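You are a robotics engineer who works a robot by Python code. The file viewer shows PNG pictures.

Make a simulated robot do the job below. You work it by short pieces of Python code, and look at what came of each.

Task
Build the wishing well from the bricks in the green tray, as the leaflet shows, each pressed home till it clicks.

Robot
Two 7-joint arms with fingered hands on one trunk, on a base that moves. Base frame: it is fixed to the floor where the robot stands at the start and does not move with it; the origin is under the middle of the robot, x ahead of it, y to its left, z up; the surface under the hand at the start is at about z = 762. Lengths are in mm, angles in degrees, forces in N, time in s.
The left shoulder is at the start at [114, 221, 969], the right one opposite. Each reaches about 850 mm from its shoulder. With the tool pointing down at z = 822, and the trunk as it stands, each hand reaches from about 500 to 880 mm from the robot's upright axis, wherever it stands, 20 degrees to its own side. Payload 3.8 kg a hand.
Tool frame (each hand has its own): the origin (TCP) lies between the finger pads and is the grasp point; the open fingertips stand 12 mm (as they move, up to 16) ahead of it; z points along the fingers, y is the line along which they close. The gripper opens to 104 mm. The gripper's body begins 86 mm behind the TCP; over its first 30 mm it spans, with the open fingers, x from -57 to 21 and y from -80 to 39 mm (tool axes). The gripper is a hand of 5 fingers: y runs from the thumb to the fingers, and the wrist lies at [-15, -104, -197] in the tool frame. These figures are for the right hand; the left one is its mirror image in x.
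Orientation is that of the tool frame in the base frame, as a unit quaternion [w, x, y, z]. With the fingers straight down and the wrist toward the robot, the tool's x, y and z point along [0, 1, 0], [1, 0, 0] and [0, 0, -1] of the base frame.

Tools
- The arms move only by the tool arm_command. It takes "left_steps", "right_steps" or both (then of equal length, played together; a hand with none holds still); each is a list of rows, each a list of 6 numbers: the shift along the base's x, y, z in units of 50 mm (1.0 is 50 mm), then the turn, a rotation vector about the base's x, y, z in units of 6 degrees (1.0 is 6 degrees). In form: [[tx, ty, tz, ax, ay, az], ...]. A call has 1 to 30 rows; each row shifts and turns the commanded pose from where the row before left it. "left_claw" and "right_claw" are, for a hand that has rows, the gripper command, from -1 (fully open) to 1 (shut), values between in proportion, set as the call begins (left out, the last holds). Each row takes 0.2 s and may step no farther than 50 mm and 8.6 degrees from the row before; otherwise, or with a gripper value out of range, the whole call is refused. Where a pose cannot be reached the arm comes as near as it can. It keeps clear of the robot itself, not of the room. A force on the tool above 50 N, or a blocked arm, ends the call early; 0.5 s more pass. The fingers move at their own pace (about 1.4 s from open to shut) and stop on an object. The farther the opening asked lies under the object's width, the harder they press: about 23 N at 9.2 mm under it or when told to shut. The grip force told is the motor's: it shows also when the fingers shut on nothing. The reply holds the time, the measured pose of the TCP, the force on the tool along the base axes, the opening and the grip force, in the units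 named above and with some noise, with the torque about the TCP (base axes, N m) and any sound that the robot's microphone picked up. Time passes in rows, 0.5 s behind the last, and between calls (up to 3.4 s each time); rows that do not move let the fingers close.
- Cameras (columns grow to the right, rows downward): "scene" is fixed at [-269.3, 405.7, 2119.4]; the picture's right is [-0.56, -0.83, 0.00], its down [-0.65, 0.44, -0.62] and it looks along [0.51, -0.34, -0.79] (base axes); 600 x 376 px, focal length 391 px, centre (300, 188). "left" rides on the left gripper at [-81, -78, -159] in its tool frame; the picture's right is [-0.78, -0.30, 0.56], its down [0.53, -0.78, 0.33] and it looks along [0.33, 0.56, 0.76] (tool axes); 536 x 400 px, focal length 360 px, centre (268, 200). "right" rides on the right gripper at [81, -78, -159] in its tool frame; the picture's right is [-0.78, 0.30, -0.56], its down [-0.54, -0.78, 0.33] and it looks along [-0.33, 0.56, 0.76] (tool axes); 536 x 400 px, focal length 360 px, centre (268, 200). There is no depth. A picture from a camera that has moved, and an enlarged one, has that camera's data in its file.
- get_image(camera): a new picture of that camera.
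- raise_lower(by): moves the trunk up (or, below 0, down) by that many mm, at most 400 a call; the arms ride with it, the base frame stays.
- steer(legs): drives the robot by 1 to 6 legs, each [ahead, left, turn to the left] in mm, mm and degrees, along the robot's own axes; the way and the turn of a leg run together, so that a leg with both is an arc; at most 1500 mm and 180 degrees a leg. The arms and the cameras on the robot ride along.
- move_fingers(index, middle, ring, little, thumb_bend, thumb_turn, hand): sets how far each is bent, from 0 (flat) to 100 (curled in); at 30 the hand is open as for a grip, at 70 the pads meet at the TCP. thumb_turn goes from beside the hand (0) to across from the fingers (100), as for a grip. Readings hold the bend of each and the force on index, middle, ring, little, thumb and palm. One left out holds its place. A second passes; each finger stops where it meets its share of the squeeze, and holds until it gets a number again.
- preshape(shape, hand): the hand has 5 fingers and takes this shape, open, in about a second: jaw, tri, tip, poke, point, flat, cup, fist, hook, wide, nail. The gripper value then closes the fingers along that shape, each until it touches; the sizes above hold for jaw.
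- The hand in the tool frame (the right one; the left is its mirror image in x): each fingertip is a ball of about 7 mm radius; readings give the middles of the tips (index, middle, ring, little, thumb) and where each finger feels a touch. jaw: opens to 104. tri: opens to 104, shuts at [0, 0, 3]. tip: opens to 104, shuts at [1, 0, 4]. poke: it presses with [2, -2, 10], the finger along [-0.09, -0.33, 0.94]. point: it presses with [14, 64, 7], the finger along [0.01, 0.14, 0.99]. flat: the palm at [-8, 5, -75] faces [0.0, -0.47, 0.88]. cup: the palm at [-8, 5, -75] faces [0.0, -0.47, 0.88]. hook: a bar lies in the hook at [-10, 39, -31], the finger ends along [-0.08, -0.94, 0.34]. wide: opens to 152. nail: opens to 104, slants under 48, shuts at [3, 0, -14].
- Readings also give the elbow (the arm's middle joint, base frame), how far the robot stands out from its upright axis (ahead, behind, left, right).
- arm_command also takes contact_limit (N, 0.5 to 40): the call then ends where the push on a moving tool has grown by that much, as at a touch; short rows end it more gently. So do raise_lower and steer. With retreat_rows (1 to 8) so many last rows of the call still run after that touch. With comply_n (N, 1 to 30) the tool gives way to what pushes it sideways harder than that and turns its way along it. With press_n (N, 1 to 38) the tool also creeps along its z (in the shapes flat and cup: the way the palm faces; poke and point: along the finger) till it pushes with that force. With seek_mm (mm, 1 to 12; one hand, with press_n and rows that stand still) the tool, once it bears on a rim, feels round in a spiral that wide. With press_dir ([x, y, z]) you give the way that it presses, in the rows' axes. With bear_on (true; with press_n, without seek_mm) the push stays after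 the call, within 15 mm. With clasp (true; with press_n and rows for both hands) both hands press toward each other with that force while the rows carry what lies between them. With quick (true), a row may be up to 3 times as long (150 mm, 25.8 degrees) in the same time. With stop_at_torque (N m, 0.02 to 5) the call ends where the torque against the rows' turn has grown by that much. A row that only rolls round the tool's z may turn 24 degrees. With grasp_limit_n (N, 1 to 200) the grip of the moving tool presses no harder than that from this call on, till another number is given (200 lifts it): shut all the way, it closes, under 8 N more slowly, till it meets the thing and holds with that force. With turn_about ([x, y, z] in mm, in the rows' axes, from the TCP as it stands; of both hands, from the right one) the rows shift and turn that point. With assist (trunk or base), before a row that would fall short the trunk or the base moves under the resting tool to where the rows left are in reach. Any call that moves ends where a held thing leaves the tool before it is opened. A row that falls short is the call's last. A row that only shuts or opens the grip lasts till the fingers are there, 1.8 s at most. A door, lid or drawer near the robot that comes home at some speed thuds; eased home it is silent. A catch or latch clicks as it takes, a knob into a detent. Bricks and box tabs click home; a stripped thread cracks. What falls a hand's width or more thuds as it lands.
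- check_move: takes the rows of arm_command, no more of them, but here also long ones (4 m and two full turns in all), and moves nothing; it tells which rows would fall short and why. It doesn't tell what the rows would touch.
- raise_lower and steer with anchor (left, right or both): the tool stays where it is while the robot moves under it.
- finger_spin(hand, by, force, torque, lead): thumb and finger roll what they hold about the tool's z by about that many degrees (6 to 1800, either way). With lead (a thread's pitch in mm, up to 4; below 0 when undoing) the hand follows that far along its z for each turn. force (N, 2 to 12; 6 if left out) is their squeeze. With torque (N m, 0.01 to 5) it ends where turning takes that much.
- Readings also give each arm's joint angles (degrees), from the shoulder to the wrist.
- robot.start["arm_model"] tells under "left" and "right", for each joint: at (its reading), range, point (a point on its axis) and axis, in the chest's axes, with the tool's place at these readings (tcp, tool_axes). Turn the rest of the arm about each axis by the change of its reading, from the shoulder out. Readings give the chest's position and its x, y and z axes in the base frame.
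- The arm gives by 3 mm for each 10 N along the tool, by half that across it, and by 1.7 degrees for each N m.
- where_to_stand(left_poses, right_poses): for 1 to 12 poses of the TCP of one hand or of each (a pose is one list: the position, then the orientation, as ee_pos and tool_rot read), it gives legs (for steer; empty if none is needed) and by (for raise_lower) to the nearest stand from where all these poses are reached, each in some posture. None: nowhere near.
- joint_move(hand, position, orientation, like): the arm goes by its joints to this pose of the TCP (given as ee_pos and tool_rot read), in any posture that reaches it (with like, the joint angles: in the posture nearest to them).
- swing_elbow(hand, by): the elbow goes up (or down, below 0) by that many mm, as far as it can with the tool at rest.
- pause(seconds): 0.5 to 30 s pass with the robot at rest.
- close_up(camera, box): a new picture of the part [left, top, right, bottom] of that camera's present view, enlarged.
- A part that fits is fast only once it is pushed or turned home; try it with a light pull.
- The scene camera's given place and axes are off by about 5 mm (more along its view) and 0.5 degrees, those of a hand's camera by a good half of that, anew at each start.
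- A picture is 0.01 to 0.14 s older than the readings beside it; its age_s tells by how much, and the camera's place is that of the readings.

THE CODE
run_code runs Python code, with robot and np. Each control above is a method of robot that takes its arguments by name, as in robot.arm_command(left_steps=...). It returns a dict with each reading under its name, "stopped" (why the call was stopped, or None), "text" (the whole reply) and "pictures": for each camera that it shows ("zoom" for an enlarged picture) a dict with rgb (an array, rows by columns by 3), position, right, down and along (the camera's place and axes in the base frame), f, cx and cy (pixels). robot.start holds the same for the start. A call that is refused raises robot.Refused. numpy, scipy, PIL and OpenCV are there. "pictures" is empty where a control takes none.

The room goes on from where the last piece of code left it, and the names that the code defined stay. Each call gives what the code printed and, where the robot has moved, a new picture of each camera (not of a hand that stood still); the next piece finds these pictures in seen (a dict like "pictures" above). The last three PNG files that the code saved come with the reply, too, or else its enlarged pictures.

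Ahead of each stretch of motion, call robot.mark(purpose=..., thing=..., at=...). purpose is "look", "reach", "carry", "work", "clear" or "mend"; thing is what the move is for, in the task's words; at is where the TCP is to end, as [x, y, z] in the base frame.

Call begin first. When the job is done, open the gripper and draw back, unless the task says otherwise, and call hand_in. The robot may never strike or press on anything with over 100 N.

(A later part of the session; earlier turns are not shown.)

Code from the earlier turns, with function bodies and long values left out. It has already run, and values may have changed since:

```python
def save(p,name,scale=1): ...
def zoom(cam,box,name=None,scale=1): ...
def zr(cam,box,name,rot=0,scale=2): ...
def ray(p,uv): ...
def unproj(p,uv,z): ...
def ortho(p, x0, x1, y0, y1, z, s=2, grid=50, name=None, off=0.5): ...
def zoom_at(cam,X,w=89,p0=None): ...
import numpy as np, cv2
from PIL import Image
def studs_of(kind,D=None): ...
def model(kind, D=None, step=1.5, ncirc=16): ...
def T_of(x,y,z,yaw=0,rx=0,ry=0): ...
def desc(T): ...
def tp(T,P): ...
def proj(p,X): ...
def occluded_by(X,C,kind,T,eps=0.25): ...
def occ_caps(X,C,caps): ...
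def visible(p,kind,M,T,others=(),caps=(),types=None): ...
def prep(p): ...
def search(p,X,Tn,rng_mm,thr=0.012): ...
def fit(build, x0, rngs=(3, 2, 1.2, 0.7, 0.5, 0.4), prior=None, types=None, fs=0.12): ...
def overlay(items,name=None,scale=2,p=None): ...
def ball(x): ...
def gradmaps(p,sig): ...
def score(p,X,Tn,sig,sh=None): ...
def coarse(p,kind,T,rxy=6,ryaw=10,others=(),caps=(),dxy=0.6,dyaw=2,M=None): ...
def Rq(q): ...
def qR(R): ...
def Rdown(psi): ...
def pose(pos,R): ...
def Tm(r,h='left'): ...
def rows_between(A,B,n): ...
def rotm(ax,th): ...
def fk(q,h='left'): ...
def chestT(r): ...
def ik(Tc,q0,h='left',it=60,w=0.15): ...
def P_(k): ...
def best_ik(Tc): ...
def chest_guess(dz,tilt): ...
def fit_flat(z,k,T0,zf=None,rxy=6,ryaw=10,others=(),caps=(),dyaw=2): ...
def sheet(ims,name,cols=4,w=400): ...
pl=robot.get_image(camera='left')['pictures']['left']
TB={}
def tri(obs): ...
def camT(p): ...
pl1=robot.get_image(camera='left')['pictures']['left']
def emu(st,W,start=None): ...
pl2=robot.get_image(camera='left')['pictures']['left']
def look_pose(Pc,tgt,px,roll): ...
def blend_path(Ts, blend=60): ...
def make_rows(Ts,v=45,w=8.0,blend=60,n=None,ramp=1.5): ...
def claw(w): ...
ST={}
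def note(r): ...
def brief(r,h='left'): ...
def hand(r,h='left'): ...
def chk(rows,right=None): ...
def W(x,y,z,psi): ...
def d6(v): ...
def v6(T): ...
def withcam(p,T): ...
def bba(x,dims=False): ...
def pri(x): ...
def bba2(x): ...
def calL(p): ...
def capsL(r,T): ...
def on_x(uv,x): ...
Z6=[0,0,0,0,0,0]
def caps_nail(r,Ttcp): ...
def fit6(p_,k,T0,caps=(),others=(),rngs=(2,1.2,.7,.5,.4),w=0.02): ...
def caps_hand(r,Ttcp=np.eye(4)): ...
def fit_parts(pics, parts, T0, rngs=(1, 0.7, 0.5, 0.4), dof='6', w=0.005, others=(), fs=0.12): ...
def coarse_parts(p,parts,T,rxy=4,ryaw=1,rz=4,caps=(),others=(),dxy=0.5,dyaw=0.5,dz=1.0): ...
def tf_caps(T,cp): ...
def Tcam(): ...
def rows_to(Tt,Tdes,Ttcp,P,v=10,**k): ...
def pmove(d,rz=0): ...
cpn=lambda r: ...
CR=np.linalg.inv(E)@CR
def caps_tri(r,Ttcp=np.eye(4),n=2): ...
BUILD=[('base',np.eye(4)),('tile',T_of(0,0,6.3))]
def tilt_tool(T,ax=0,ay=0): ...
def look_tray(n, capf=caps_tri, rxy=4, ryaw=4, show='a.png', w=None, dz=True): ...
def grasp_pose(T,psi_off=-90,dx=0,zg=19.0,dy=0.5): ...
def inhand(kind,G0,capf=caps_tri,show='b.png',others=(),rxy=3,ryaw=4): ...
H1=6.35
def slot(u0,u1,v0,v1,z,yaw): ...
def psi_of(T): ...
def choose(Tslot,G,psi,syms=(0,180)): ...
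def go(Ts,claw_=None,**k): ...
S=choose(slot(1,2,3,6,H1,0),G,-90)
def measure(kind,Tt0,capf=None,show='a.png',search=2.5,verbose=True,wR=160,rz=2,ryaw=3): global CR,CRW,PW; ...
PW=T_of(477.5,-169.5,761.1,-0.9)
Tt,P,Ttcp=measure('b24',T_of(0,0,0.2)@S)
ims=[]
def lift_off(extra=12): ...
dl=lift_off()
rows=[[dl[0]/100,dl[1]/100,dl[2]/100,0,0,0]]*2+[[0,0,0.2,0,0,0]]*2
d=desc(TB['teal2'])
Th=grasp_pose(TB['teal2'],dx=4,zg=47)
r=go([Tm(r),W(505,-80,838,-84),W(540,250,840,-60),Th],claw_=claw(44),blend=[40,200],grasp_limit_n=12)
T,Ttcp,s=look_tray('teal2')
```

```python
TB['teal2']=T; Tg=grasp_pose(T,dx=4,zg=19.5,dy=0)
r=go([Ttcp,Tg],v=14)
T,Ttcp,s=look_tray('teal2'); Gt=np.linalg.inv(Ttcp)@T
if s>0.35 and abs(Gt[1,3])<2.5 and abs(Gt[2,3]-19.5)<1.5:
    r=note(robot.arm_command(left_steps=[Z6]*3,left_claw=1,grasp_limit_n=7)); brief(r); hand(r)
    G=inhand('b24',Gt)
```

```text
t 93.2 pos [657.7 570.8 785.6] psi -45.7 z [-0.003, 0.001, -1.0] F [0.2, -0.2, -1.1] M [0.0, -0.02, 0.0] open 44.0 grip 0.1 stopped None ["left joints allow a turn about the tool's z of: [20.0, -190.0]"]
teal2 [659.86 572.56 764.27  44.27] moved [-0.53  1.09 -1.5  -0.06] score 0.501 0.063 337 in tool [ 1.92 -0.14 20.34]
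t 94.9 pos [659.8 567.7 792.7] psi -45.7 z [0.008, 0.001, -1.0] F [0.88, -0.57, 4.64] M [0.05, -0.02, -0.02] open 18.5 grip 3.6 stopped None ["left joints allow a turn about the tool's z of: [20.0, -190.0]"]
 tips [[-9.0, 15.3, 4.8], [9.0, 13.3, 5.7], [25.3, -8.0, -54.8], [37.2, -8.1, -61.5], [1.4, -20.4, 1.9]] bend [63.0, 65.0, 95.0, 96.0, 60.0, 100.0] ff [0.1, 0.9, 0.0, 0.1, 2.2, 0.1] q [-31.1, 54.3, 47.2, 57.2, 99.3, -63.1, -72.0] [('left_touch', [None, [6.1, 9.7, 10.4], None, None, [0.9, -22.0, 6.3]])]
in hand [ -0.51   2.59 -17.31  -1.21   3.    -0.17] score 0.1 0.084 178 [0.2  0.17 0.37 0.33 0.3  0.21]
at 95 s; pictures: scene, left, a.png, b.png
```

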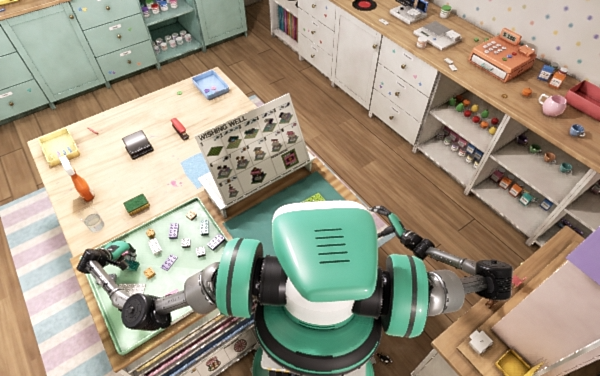

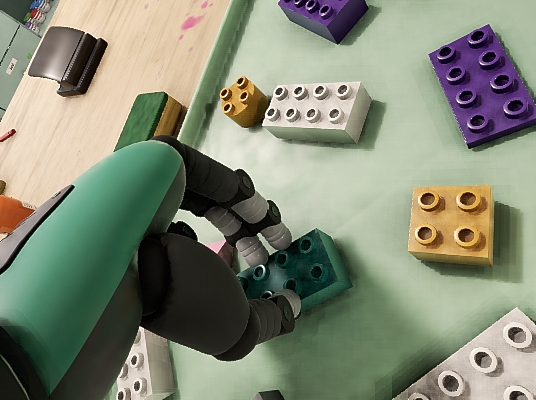

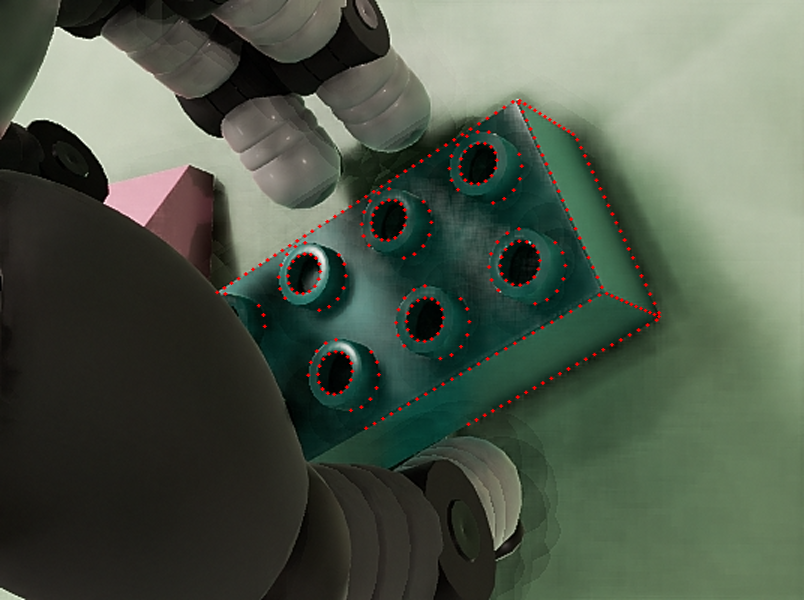

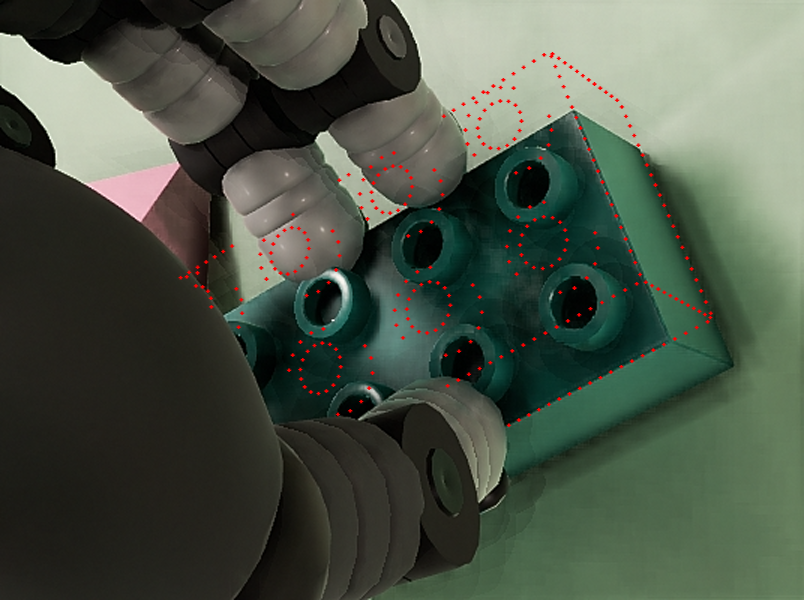

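```python
robot.mark(purpose='mend',thing='teal 2x4 brick, grip too high',at=[658.,570.,783.])
r=note(robot.arm_command(left_steps=[[0,0,0.12,0,0,0],[0,0,0.06,0,0,0],Z6,Z6],left_claw=claw(44),grasp_limit_n=15)); brief(r); hand(r)
T,Ttcp,s=look_tray('teal2',rxy=8,ryaw=6)
print(chestT(r)@fk(r['left_joint angles'])[0])
```

```text
t 95.9 pos [657.  569.4 795.1] psi -45.7 z [-0.001, 0.002, -1.0] F [-0.23, 0.43, 0.03] M [0.0, -0.01, 0.01] open 42.9 grip 0.0 stopped None ["left joints allow a turn about the tool's z of: [30.0, -190.0]"]
 tips [[-9.2, 28.9, 3.3], [9.3, 29.0, 3.8], [25.2, -7.1, -55.5], [37.2, -8.1, -61.5], [1.5, -29.7, 3.0]] bend [53.0, 53.0, 95.0, 96.0, 54.0, 100.0] ff [0.0, 0.1, 0.1, 0.0, 0.2, 0.0] q [-32.4, 53.8, 48.5, 58.4, 98.9, -63.5, -71.1] []
teal2 [658.84 574.61 765.12  43.14] moved [-1.55  3.14 -0.65 -1.19] score 0.487 0.062 338 in tool [ 3.15 -2.1  28.75]
[[  0.71   0.7    0.   655.12]
 [  0.7   -0.71   0.   570.43]
 [  0.     0.    -1.   794.93]
 [  0.     0.     0.     1.  ]]
at 96 s; pictures: scene, left, a.png
```

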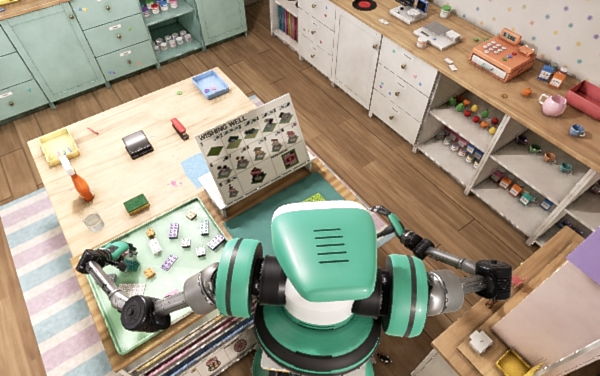

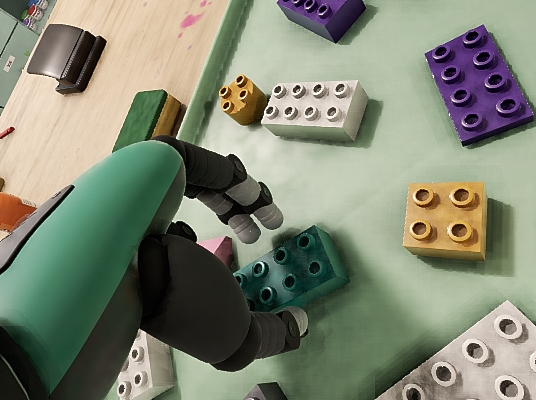

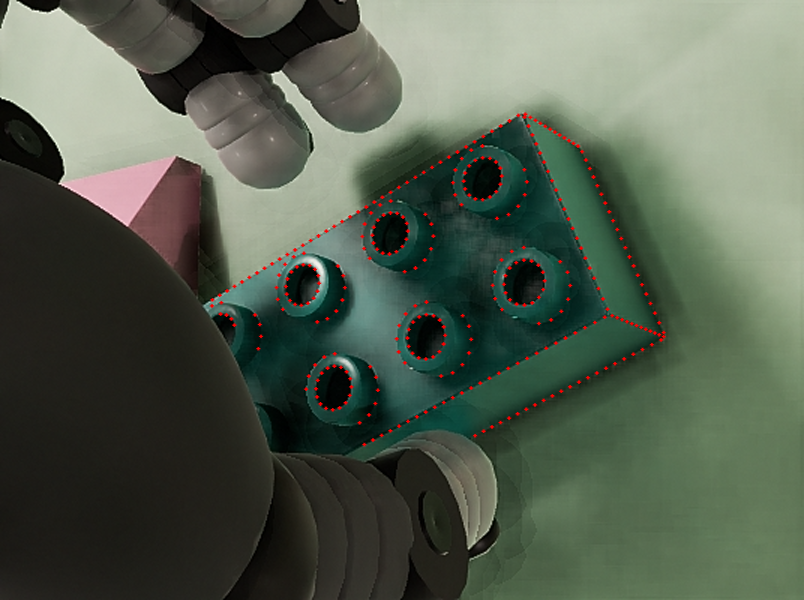

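```python
TB['teal2']=T; Tg=grasp_pose(T,dx=3,zg=16.5,dy=0)
r=go([Ttcp,Tg],v=8)
T,Ttcp,s=look_tray('teal2'); Gt=np.linalg.inv(Ttcp)@T
if s>0.35 and abs(Gt[1,3])<2.5 and abs(Gt[2,3]-16.5)<1.6:
    r=note(robot.arm_command(left_steps=[Z6]*4,left_claw=1,grasp_limit_n=15)); brief(r); hand(r)
    G=inhand('b24',T_of(0,-3,1.5)@Gt,rxy=6)
```

```text
t 96.7 pos [655.3 573.5 782. ] psi -46.9 z [-0.001, 0.002, -1.0] F [-0.6, -0.5, -0.4] M [0.0, 0.0, -0.02] open 43.0 grip 0.1 stopped None ["left joints allow a turn about the tool's z of: [20.0, -190.0]"]
teal2 [657.79 573.45 764.62  43.31] moved [-1.05 -1.16 -0.49  0.16] score 0.505 0.061 336 in tool [ 2.07  0.74 16.37]
t 98.4 pos [656.1 571.4 785.6] psi -46.9 z [0.003, -0.007, -1.0] F [0.74, -0.53, 3.38] M [-0.09, -0.08, -0.01] open 15.3 grip 15.3 stopped None ["left joints allow a turn about the tool's z of: [20.0, -190.0]"]
 tips [[-8.3, 15.2, 5.1], [9.0, 16.7, 4.3], [25.2, -6.9, -57.7], [35.9, -7.5, -63.8], [0.6, -20.4, 3.5]] bend [63.0, 62.0, 97.0, 98.0, 63.0, 100.0] ff [0.1, 0.0, 0.0, 0.1, 0.1, 0.0] q [-29.5, 54.2, 46.6, 54.7, 99.8, -64.5, -75.0] []
in hand [  2.39   1.37 -20.12  -3.09   0.49  -0.22] score 0.496 0.06 291 [0.11 0.13 0.21 0.19 0.17 0.11]
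at 98 s; pictures: scene, left, a.png, b.png
```

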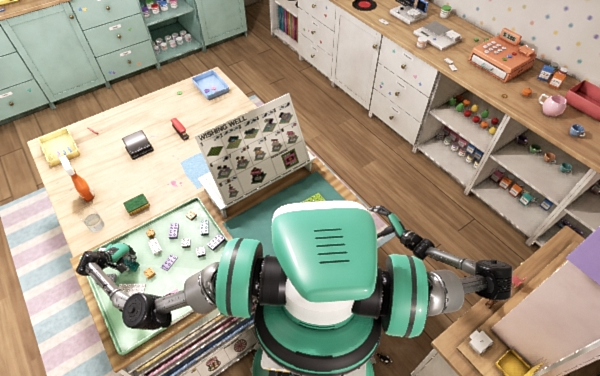

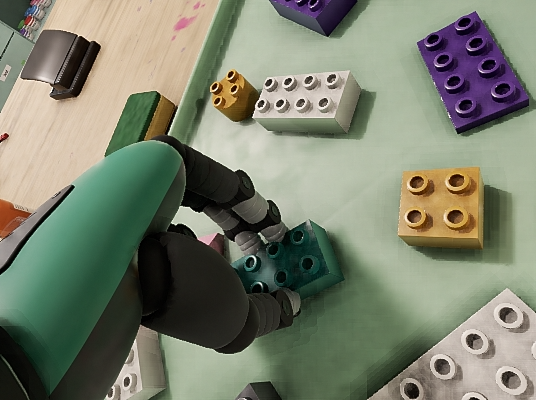

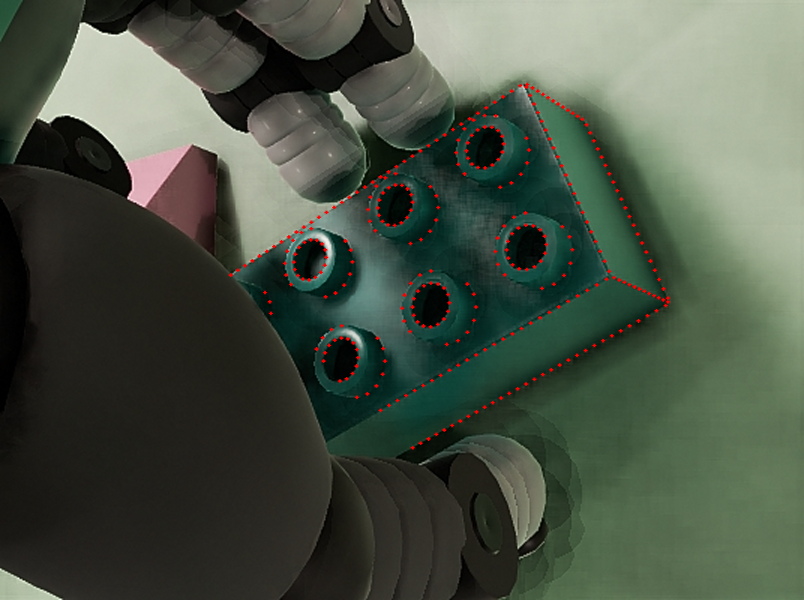

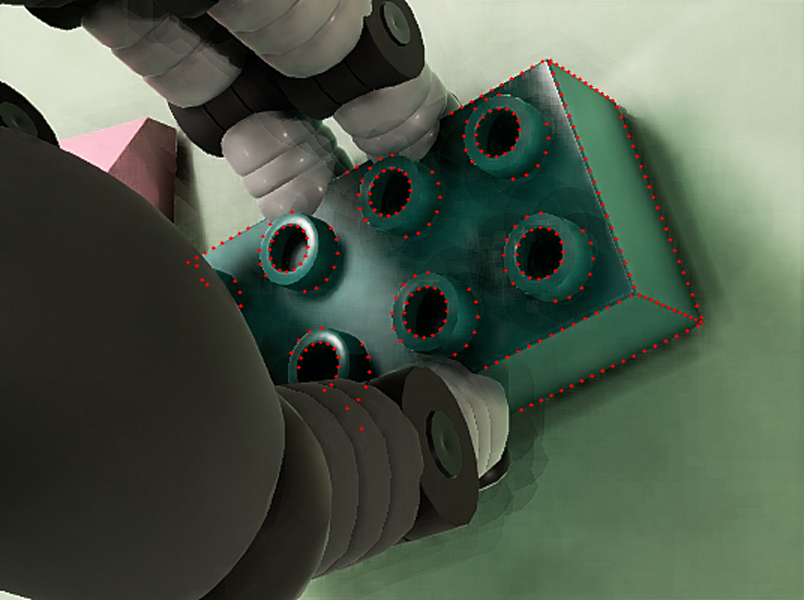

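```python
S=choose(slot(3,6,5,6,H1,90),G,0)
robot.mark(purpose='carry',thing='teal 2x4 brick',at=[float(v) for v in (PW@S@np.linalg.inv(G))[:3,3]])
r=note(robot.arm_command(left_steps=[[0,0,0.1,0,0,0],[0,0,0.25,0,0,0],[-0.05,-0.05,0.35,0,0,0],[-0.08,-0.1,0.2,0,0,0]])); brief(r); hand(r)
G=inhand('b24',G,rxy=4)
```

```text
t 99.6 pos [648.2 564.8 826.6] psi -47.0 z [0.001, -0.004, -1.0] F [-0.2, 0.0, 0.0] M [-0.01, -0.02, 0.03] open 15.8 grip 15.4 stopped None ["left joints allow a turn about the tool's z of: [40.0, -210.0]"]
 tips [[-8.3, 14.2, 3.6], [8.9, 16.4, 3.5], [24.5, -5.3, -64.4], [37.5, -4.5, -69.7], [0.7, -19.0, 2.8]] bend [63.0, 63.0, 100.0, 100.0, 64.0, 100.0] ff [8.3, 7.4, 0.1, 0.1, 15.8, 0.1] q [-40.1, 53.2, 55.0, 66.1, 100.1, -65.4, -67.3] [('left_touch', [[-9.9, 13.8, 4.2], [9.7, 15.2, 7.3], None, None, [1.1, -18.0, 3.1]])]
in hand [  2.61   2.04 -18.53  -2.73   2.85  -0.48] score 0.503 0.059 284 [0.1  0.12 0.2  0.18 0.15 0.1 ]
at 100 s; pictures: scene, left, b.png
```

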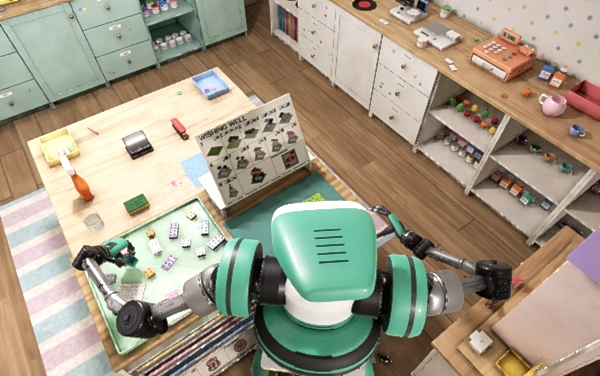

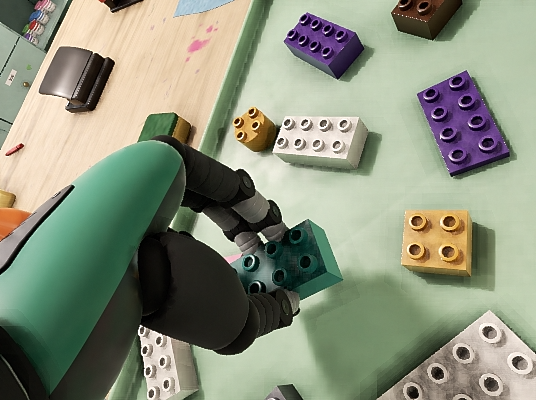

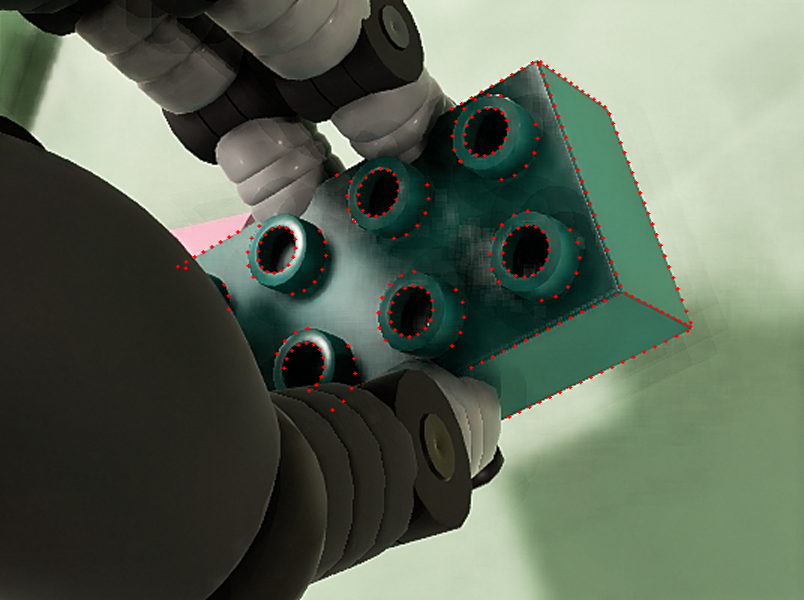

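```python
def track_plate():
    # plate pose from the right camera alone (hand away)
    global CR,PW
    hmax=max(A[2,3] for k,A in BUILD)
    pR=withcam(robot.get_image(camera='right')['pictures']['right'],CR); zq=withcam(zoom_at('right',[0,0,5+hmax*0.5],w=160,p0=pR),CR)
    E0,s=coarse_parts(zq,BUILD,np.eye(4),2,0.5,1)
    if s<0.3:
        E0,s=coarse_parts(zq,BUILD,np.eye(4),14,4,0,dxy=0.8,dyaw=1); E0,s=coarse_parts(zq,BUILD,E0,2,1,2)
    E,inf=fit_parts([(zq,())],BUILD,E0,w=0.02); CR=np.linalg.inv(E)@CR
    return E,s,inf
E,s,inf=track_plate(); print(desc(E),s,inf['rms'])
# world pose of the unloaded right camera, from the last unloaded stereo pair
PW=T_of(482.0,-163.3,761.2,0.05); print('if unmoved:',desc(PW))
overlay(inf['items'],'b.png',1.5)
PW=T_of(*desc(PW@T_of(E[0,3]+1.97,E[1,3]-0.62,0,desc(E)[3]))[:4]); CRW=PW@CR; print(desc(PW))
S=choose(slot(3,6,5,6,H1,90),G,0); Tdes=T_of(1,-6,11)@S
Th=PW@Tdes@np.linalg.inv(G); up=Th.copy(); up[:3,3]+=[0,-2,32]; print(Th[:3,3],psi_of(Th))
r=go([Tm(ST['r']),W(550,300,842,-35),W(520,0,840,-12),up,Th],blend=[200,200,22],v=44); hand(r)
G=inhand('b24',G,show=None)
Tt,P,Ttcp=measure('b24',np.linalg.inv(PW)@Tcam()@G,search=3.5); print('err',desc(Tt@np.linalg.inv(S)),Tt[:3,3]-S[:3,3])
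```

```text
[-1.29  4.45  1.03  0.73 -0.02 -0.15] 0.507 0.109
if unmoved: [ 482.   -163.3   761.2     0.05    0.      0.  ]
[ 482.68 -159.47  761.2     0.78    0.      0.  ]
[ 517.1  -183.33  797.18] 3.517467995627293
t 104.1 pos [ 516.6 -183.6  797.6] psi 3.0 z [0.051, -0.007, -0.999] F [-0.6, 0.2, -0.3] M [0.0, 0.02, -0.01] open 15.8 grip 15.4 stopped None ["left joints allow a turn about the tool's z of: [130.0, -30.0]"]
 tips [[-8.3, 14.2, 3.6], [8.9, 16.4, 3.5], [25.1, -4.9, -66.9], [36.8, -5.1, -71.3], [0.7, -19.0, 2.8]] bend [63.0, 63.0, 100.0, 100.0, 63.0, 100.0] ff [8.6, 7.1, 0.0, 0.1, 15.7, 0.0] q [49.0, -1.8, -47.1, 58.3, -10.2, -87.0, 83.9] [('left_touch', [[-8.5, 14.4, 4.6], [10.3, 14.2, 6.0], None, None, [0.5, -16.3, 3.5]])]
in hand [  2.69   2.   -19.21  -2.92   2.9   -0.39] score 0.498 0.068 282 [0.1  0.13 0.2  0.19 0.16 0.12]
plate [ 480.72 -160.16  760.14    0.61   -0.26    0.21] 0.56 0.064 570 | right change [-0.14 -0.65  1.29 -0.05] 0.48 0.103
piece left [ 35.2  -22.33  17.28  89.54   0.    -0.16] 0.46 0.070 | stereo [ 35.2  -22.33  17.17  89.54  -0.15  -0.03] 0.08
err [ 3.46 -6.15 10.77 -0.46 -0.15 -0.03] [ 3.33 -6.39 10.82]
at 104 s; pictures: scene, left, b.png, a.png
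```

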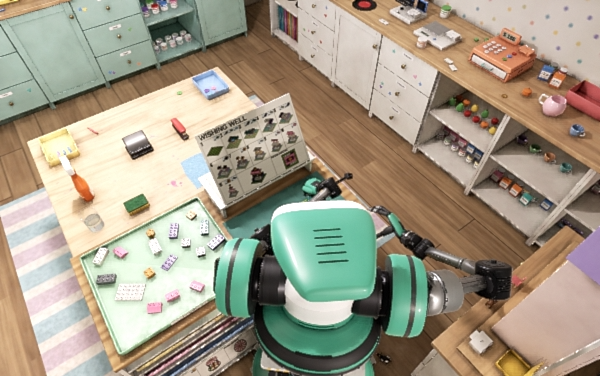

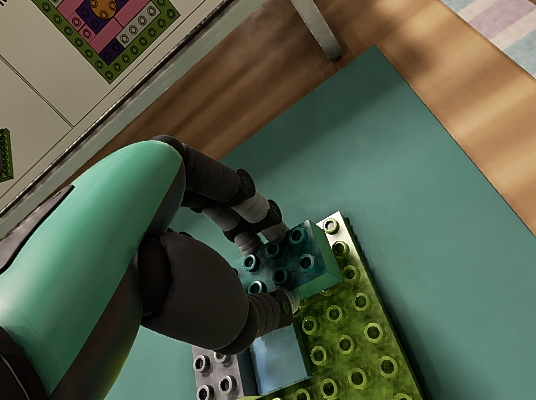

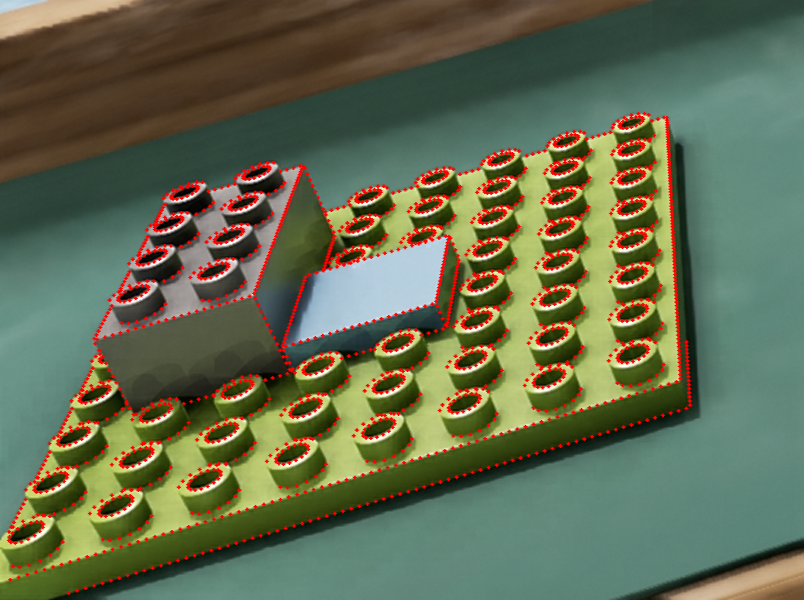

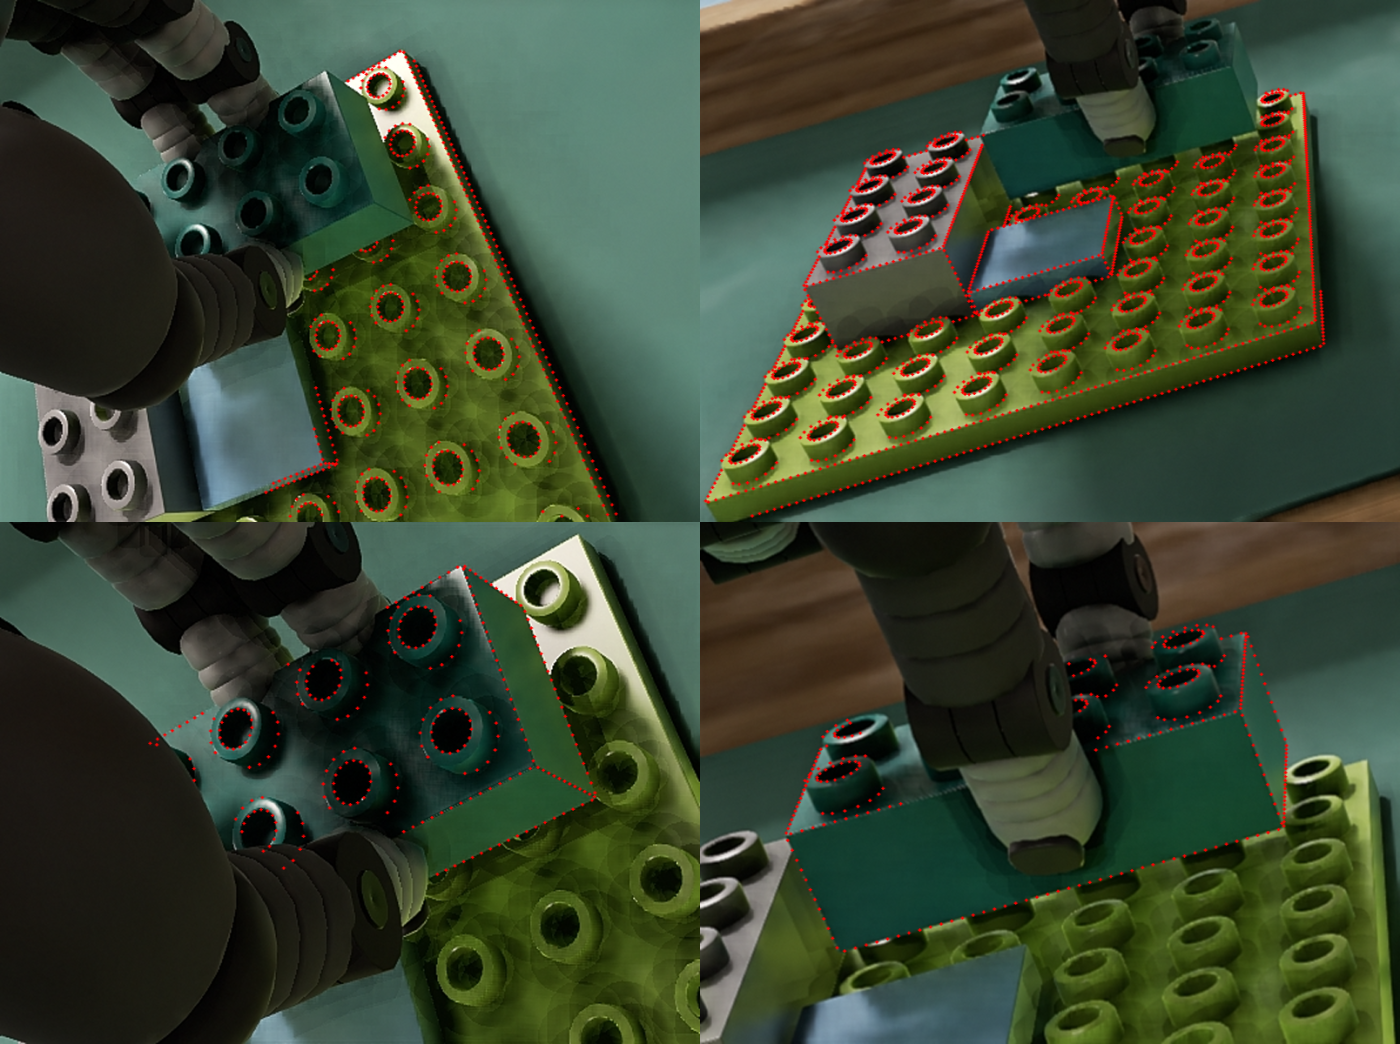

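```python
def err(Tt,S):
    e=desc(Tt@np.linalg.inv(S)); e[:3]=Tt[:3,3]-S[:3,3]; return e
def step_to(kind,S,dz,dxy=(0,0),v=4,lim=5,show=None,capf=None,level=True):
    Tt,P,Ttcp=ST['Tt'],ST['P'],ST['Ttcp']; Tdes=T_of(dxy[0],dxy[1],dz)@S
    if not level:
        e=err(Tt,S); Tdes=T_of(*Tdes[:3,3],desc(S)[3],e[4],e[5])
    rows,Tn=rows_to(Tt,Tdes,Ttcp,P,v=v,w=2,ramp=1)
    r=note(robot.arm_command(left_steps=rows,contact_limit=lim)); brief(r)
    Tt,P,Ttcp=measure(kind,T_of(0,0,max(0,3.5-dz))@Tdes,show=show or 'a.png',capf=capf); e=err(Tt,S); print('err',e); return e
def engaged(e): return e[2]<3.75 and np.hypot(e[0],e[1])<0.6 and abs(e[3])<1.2
def nudge(kind,S,n=3,f=4,capf=None):
    e=err(ST['Tt'],S)
    for i in range(n):
        if engaged(e) or not ST['ok']: break
        k=1.15
        r=note(robot.arm_command(left_steps=[pmove([-e[0]*k/2,-e[1]*k/2,0],-e[3]/2)]*2+[Z6]*2,press_n=f,press_dir=[0,0,-1])); brief(r)
        Tt,P,Ttcp=measure(kind,T_of(0,0,3.5)@S,capf=capf); e=err(Tt,S); print('err',e)
    return e
robot.mark(purpose='carry',thing='teal 2x4 brick',at=[float(v) for v in (PW@S@np.linalg.inv(G))[:3,3]])
e=step_to('b24',S,7.5,(0.3,-0.5))
if ST['ok'] and np.hypot(e[0],e[1])<2:
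    e=step_to('b24',S,2.0,(0.1,0),v=2)
```

```text
t 104.9 pos [ 514.7 -177.2  794.9] psi 4.2 z [0.044, -0.003, -0.999] F [0.0, -0.3, -0.9] M [-0.01, 0.0, 0.03] open 15.8 grip 15.2 stopped None ["left joints allow a turn about the tool's z of: [140.0, -30.0]"]
plate [ 481.63 -159.36  761.34    0.72   -0.14    0.09] 0.54 0.068 632 | right change [ 0.06  0.7  -0.8   0.03] 0.49 0.105
piece left [ 31.77 -16.05  14.16  90.5    0.16   0.28] 0.47 0.074 | stereo [ 31.81 -15.99  13.95  90.51   0.02   0.41] 0.078
err [-0.06 -0.06  7.6   0.51  0.02  0.41]
t 105.9 pos [ 515.1 -178.9  790.4] psi 3.5 z [0.059, -0.001, -0.998] F [0.6, 0.2, 3.0] M [-0.01, 0.04, -0.01] open 15.8 grip 14.7 stopped None ["left joints allow a turn about the tool's z of: [130.0, -30.0]"]
plate [ 482.06 -160.72  760.88    0.64    0.02   -0.19] 0.55 0.067 612 | right change [ 0.09 -0.14 -0.21 -0.01] 0.51 0.104
piece left [ 32.63 -16.26  10.43  90.02   0.07   0.54] 0.51 0.071 | stereo [ 32.67 -16.22  10.36  89.98   0.08   0.57] 0.075
err [ 0.8  -0.29  4.01 -0.02  0.08  0.57]
at 106 s; pictures: scene, left, a.png
```

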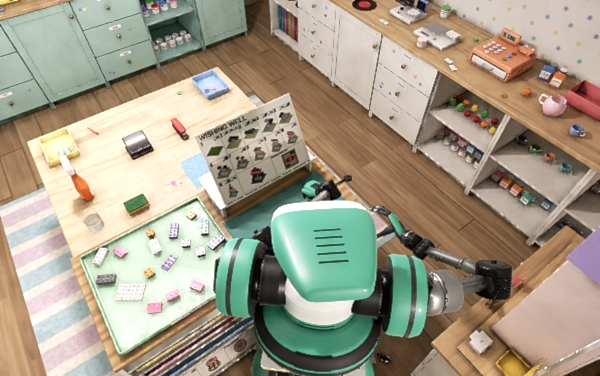

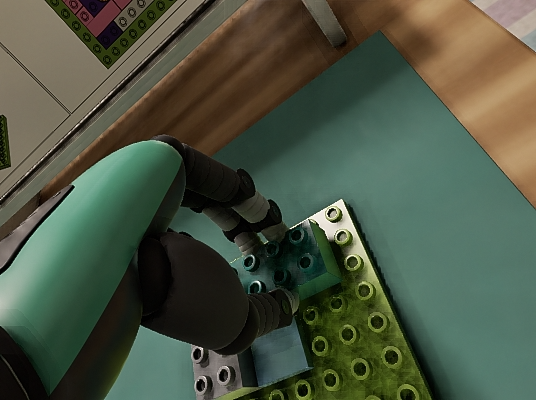

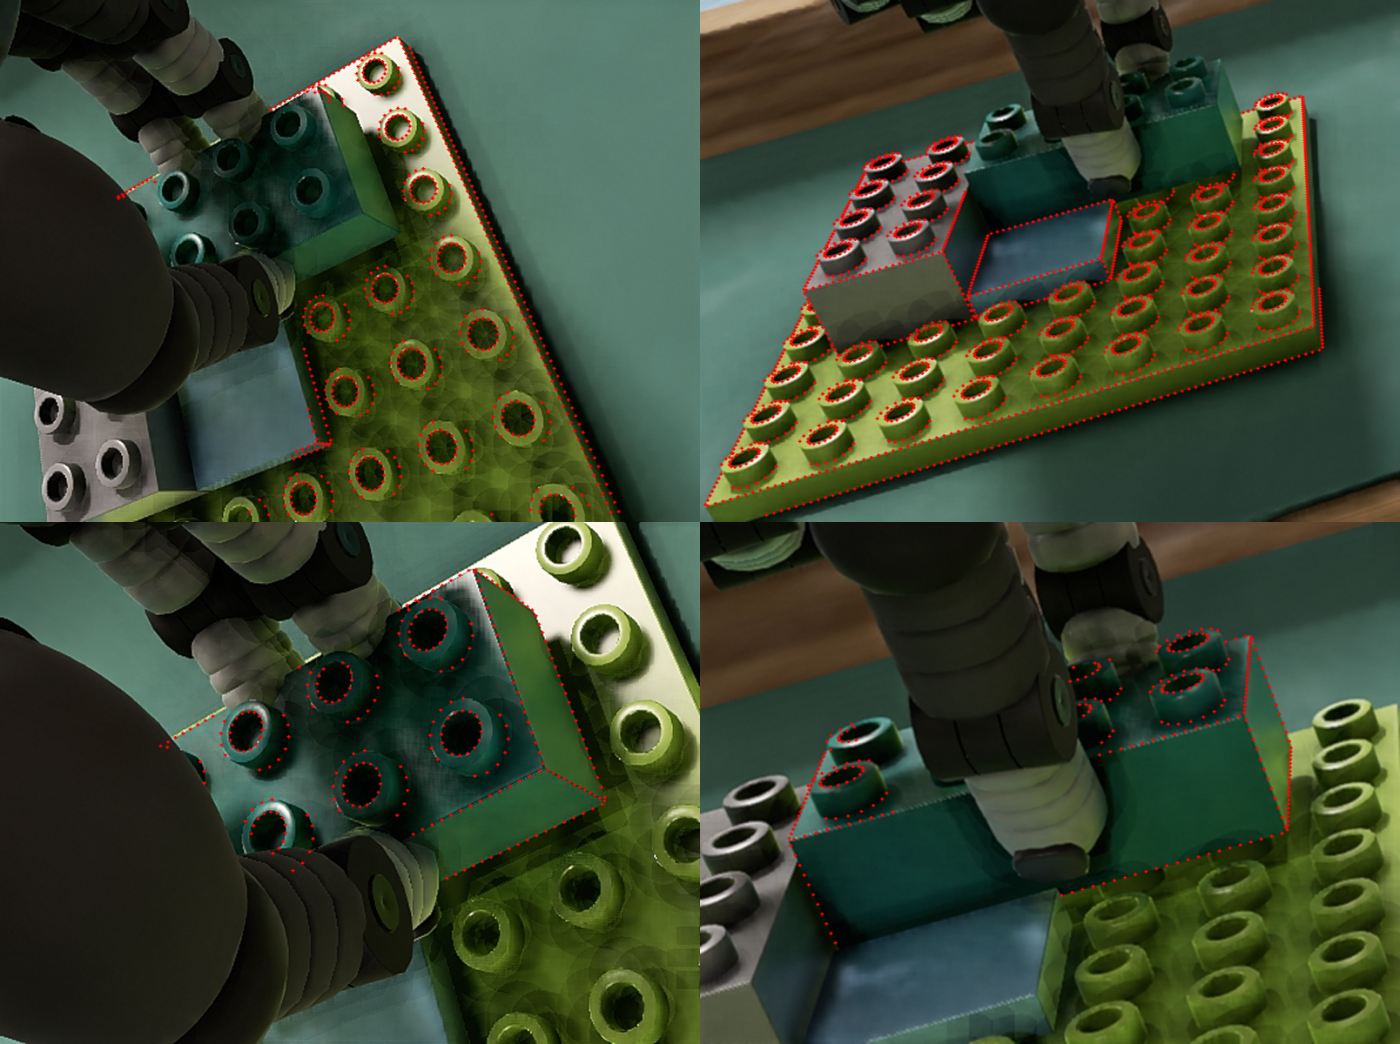

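```python
import inspect
import dis, types
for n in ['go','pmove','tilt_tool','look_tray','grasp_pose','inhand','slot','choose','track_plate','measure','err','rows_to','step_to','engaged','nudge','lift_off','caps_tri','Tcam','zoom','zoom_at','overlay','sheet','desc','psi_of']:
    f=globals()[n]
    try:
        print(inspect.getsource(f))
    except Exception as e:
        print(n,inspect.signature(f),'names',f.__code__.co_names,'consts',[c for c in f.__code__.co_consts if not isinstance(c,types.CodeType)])
print(ST.keys()); brief(ST['r']); hand(ST['r'])
print(ST['r']['text'])
```

```text
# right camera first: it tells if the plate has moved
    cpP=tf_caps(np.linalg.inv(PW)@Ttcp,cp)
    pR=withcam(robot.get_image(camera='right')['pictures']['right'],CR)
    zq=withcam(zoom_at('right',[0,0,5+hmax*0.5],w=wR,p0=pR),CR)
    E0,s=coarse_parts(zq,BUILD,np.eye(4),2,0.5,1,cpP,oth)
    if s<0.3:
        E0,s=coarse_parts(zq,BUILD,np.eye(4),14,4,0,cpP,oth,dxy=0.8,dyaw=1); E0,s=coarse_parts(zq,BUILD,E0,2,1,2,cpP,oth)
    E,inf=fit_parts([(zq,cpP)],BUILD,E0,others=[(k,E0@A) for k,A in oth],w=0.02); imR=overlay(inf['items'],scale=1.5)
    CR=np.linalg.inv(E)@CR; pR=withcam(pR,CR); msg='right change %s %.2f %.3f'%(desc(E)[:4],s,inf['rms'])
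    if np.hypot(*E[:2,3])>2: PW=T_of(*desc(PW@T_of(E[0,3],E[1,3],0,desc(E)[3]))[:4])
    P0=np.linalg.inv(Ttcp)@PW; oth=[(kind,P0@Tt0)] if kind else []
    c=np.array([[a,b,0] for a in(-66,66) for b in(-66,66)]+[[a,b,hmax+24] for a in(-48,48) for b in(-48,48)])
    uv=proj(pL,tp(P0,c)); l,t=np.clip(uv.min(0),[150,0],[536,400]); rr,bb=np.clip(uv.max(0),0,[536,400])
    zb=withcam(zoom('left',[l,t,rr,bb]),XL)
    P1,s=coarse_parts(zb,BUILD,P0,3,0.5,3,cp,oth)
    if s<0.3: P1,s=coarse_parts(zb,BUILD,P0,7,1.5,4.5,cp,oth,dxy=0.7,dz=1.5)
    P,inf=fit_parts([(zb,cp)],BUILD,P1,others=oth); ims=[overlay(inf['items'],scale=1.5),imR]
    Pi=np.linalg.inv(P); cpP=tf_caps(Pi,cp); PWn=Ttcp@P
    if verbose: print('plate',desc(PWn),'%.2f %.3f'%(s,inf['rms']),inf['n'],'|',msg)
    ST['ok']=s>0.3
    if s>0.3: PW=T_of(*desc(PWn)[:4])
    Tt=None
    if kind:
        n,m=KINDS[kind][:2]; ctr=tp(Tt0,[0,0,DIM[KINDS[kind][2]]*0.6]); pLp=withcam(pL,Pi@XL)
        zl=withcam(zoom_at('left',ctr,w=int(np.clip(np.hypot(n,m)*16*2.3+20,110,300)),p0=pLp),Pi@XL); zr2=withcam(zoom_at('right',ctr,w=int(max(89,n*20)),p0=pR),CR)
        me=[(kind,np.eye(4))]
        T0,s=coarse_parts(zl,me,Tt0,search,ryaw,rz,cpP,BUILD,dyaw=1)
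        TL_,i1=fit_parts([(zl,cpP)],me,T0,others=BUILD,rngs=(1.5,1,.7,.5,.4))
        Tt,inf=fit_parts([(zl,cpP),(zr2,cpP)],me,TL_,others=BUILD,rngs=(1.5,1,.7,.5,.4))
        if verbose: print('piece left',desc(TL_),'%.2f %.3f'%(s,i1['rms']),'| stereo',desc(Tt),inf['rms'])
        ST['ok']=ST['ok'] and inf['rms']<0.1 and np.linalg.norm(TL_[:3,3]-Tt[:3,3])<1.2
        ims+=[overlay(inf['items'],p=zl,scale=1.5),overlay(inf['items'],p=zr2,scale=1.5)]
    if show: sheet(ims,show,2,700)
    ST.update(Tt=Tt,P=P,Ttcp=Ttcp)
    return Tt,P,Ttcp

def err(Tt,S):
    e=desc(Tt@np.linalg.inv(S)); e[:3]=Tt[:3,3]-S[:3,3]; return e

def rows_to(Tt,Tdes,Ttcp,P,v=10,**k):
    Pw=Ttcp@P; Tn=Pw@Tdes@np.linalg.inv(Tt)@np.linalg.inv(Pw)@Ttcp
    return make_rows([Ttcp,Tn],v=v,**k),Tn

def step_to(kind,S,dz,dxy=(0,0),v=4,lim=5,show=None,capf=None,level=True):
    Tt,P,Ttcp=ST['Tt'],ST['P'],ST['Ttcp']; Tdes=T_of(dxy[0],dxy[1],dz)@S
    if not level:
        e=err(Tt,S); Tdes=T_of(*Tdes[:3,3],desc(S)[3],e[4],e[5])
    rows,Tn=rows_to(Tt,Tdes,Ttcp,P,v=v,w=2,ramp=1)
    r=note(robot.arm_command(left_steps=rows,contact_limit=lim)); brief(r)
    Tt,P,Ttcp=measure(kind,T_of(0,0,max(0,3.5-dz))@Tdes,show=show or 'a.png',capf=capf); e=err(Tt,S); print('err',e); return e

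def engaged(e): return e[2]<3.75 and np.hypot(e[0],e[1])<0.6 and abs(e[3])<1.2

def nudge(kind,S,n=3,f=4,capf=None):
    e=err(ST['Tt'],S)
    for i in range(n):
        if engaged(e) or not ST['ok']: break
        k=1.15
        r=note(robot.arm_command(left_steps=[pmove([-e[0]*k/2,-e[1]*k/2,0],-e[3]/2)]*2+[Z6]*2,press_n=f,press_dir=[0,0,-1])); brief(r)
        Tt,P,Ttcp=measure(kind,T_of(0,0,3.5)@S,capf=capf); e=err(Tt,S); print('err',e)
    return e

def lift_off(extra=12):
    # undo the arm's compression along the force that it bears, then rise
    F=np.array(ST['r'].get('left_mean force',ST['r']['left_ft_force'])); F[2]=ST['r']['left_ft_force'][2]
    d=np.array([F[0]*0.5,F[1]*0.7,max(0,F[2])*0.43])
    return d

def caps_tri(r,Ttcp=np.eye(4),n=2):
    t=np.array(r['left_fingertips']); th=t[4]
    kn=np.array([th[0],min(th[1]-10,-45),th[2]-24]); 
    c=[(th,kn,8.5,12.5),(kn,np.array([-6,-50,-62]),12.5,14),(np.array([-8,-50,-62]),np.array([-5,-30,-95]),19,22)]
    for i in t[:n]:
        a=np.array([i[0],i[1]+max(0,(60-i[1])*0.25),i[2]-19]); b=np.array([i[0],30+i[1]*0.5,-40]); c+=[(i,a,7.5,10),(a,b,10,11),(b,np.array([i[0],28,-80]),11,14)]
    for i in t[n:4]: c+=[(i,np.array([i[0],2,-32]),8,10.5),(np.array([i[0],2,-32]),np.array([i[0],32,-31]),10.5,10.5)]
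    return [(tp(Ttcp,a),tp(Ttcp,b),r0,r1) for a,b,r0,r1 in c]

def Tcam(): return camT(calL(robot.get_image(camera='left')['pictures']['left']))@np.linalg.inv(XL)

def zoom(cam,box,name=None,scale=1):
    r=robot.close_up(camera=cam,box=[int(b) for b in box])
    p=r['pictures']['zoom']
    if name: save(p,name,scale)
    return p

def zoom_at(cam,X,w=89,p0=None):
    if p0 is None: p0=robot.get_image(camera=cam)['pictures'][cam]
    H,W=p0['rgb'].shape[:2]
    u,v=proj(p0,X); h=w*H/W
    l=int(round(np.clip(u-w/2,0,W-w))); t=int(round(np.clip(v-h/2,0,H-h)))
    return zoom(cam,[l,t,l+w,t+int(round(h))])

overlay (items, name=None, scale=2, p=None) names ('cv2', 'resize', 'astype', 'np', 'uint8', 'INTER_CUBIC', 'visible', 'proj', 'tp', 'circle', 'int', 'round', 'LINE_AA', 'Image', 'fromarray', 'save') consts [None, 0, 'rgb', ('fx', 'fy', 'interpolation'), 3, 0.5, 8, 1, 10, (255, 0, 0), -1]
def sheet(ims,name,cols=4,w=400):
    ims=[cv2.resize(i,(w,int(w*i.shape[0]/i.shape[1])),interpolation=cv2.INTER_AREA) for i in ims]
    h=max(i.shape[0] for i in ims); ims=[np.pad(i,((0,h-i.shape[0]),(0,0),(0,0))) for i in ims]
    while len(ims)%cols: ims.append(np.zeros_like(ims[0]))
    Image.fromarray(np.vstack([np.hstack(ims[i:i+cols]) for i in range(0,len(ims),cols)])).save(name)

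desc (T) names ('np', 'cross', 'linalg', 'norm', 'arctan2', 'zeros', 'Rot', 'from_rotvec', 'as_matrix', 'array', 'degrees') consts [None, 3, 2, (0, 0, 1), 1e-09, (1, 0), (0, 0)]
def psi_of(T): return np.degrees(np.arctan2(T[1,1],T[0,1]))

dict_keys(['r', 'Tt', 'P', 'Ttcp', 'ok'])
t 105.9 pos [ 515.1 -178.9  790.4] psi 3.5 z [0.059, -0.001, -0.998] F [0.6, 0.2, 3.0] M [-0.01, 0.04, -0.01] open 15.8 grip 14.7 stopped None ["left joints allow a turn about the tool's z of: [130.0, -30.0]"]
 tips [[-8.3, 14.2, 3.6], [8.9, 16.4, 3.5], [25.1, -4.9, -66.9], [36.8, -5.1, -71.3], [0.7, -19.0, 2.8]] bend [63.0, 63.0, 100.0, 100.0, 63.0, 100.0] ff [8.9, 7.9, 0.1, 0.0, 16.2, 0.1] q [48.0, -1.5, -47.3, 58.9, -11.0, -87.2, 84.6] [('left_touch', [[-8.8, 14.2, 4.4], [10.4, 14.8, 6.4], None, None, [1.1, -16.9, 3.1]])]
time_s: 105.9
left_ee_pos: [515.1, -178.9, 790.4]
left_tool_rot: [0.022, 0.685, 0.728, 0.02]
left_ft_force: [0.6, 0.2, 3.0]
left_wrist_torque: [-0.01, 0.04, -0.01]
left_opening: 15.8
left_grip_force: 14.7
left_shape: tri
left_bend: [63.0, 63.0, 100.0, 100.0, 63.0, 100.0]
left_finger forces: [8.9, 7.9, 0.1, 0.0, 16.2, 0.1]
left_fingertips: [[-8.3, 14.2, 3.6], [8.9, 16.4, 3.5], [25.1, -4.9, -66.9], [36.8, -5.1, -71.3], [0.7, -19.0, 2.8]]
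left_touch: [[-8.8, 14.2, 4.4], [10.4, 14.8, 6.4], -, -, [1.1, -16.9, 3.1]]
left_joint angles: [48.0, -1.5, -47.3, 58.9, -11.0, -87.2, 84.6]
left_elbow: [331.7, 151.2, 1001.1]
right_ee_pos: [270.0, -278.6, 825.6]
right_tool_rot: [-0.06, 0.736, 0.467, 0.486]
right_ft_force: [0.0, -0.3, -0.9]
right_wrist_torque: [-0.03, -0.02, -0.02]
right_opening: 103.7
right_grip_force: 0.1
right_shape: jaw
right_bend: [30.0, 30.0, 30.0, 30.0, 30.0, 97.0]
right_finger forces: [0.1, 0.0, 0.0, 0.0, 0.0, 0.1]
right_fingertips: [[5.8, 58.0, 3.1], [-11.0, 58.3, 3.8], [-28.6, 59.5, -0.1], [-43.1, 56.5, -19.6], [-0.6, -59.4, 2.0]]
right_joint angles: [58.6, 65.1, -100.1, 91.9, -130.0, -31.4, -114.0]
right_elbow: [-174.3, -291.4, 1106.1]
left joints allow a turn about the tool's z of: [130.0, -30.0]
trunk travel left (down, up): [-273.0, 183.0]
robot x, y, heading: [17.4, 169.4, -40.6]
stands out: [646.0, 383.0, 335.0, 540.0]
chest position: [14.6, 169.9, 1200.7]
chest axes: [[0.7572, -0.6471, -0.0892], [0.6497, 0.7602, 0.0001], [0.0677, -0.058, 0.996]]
at 106 s; pictures: none, as the robot has not moved
```

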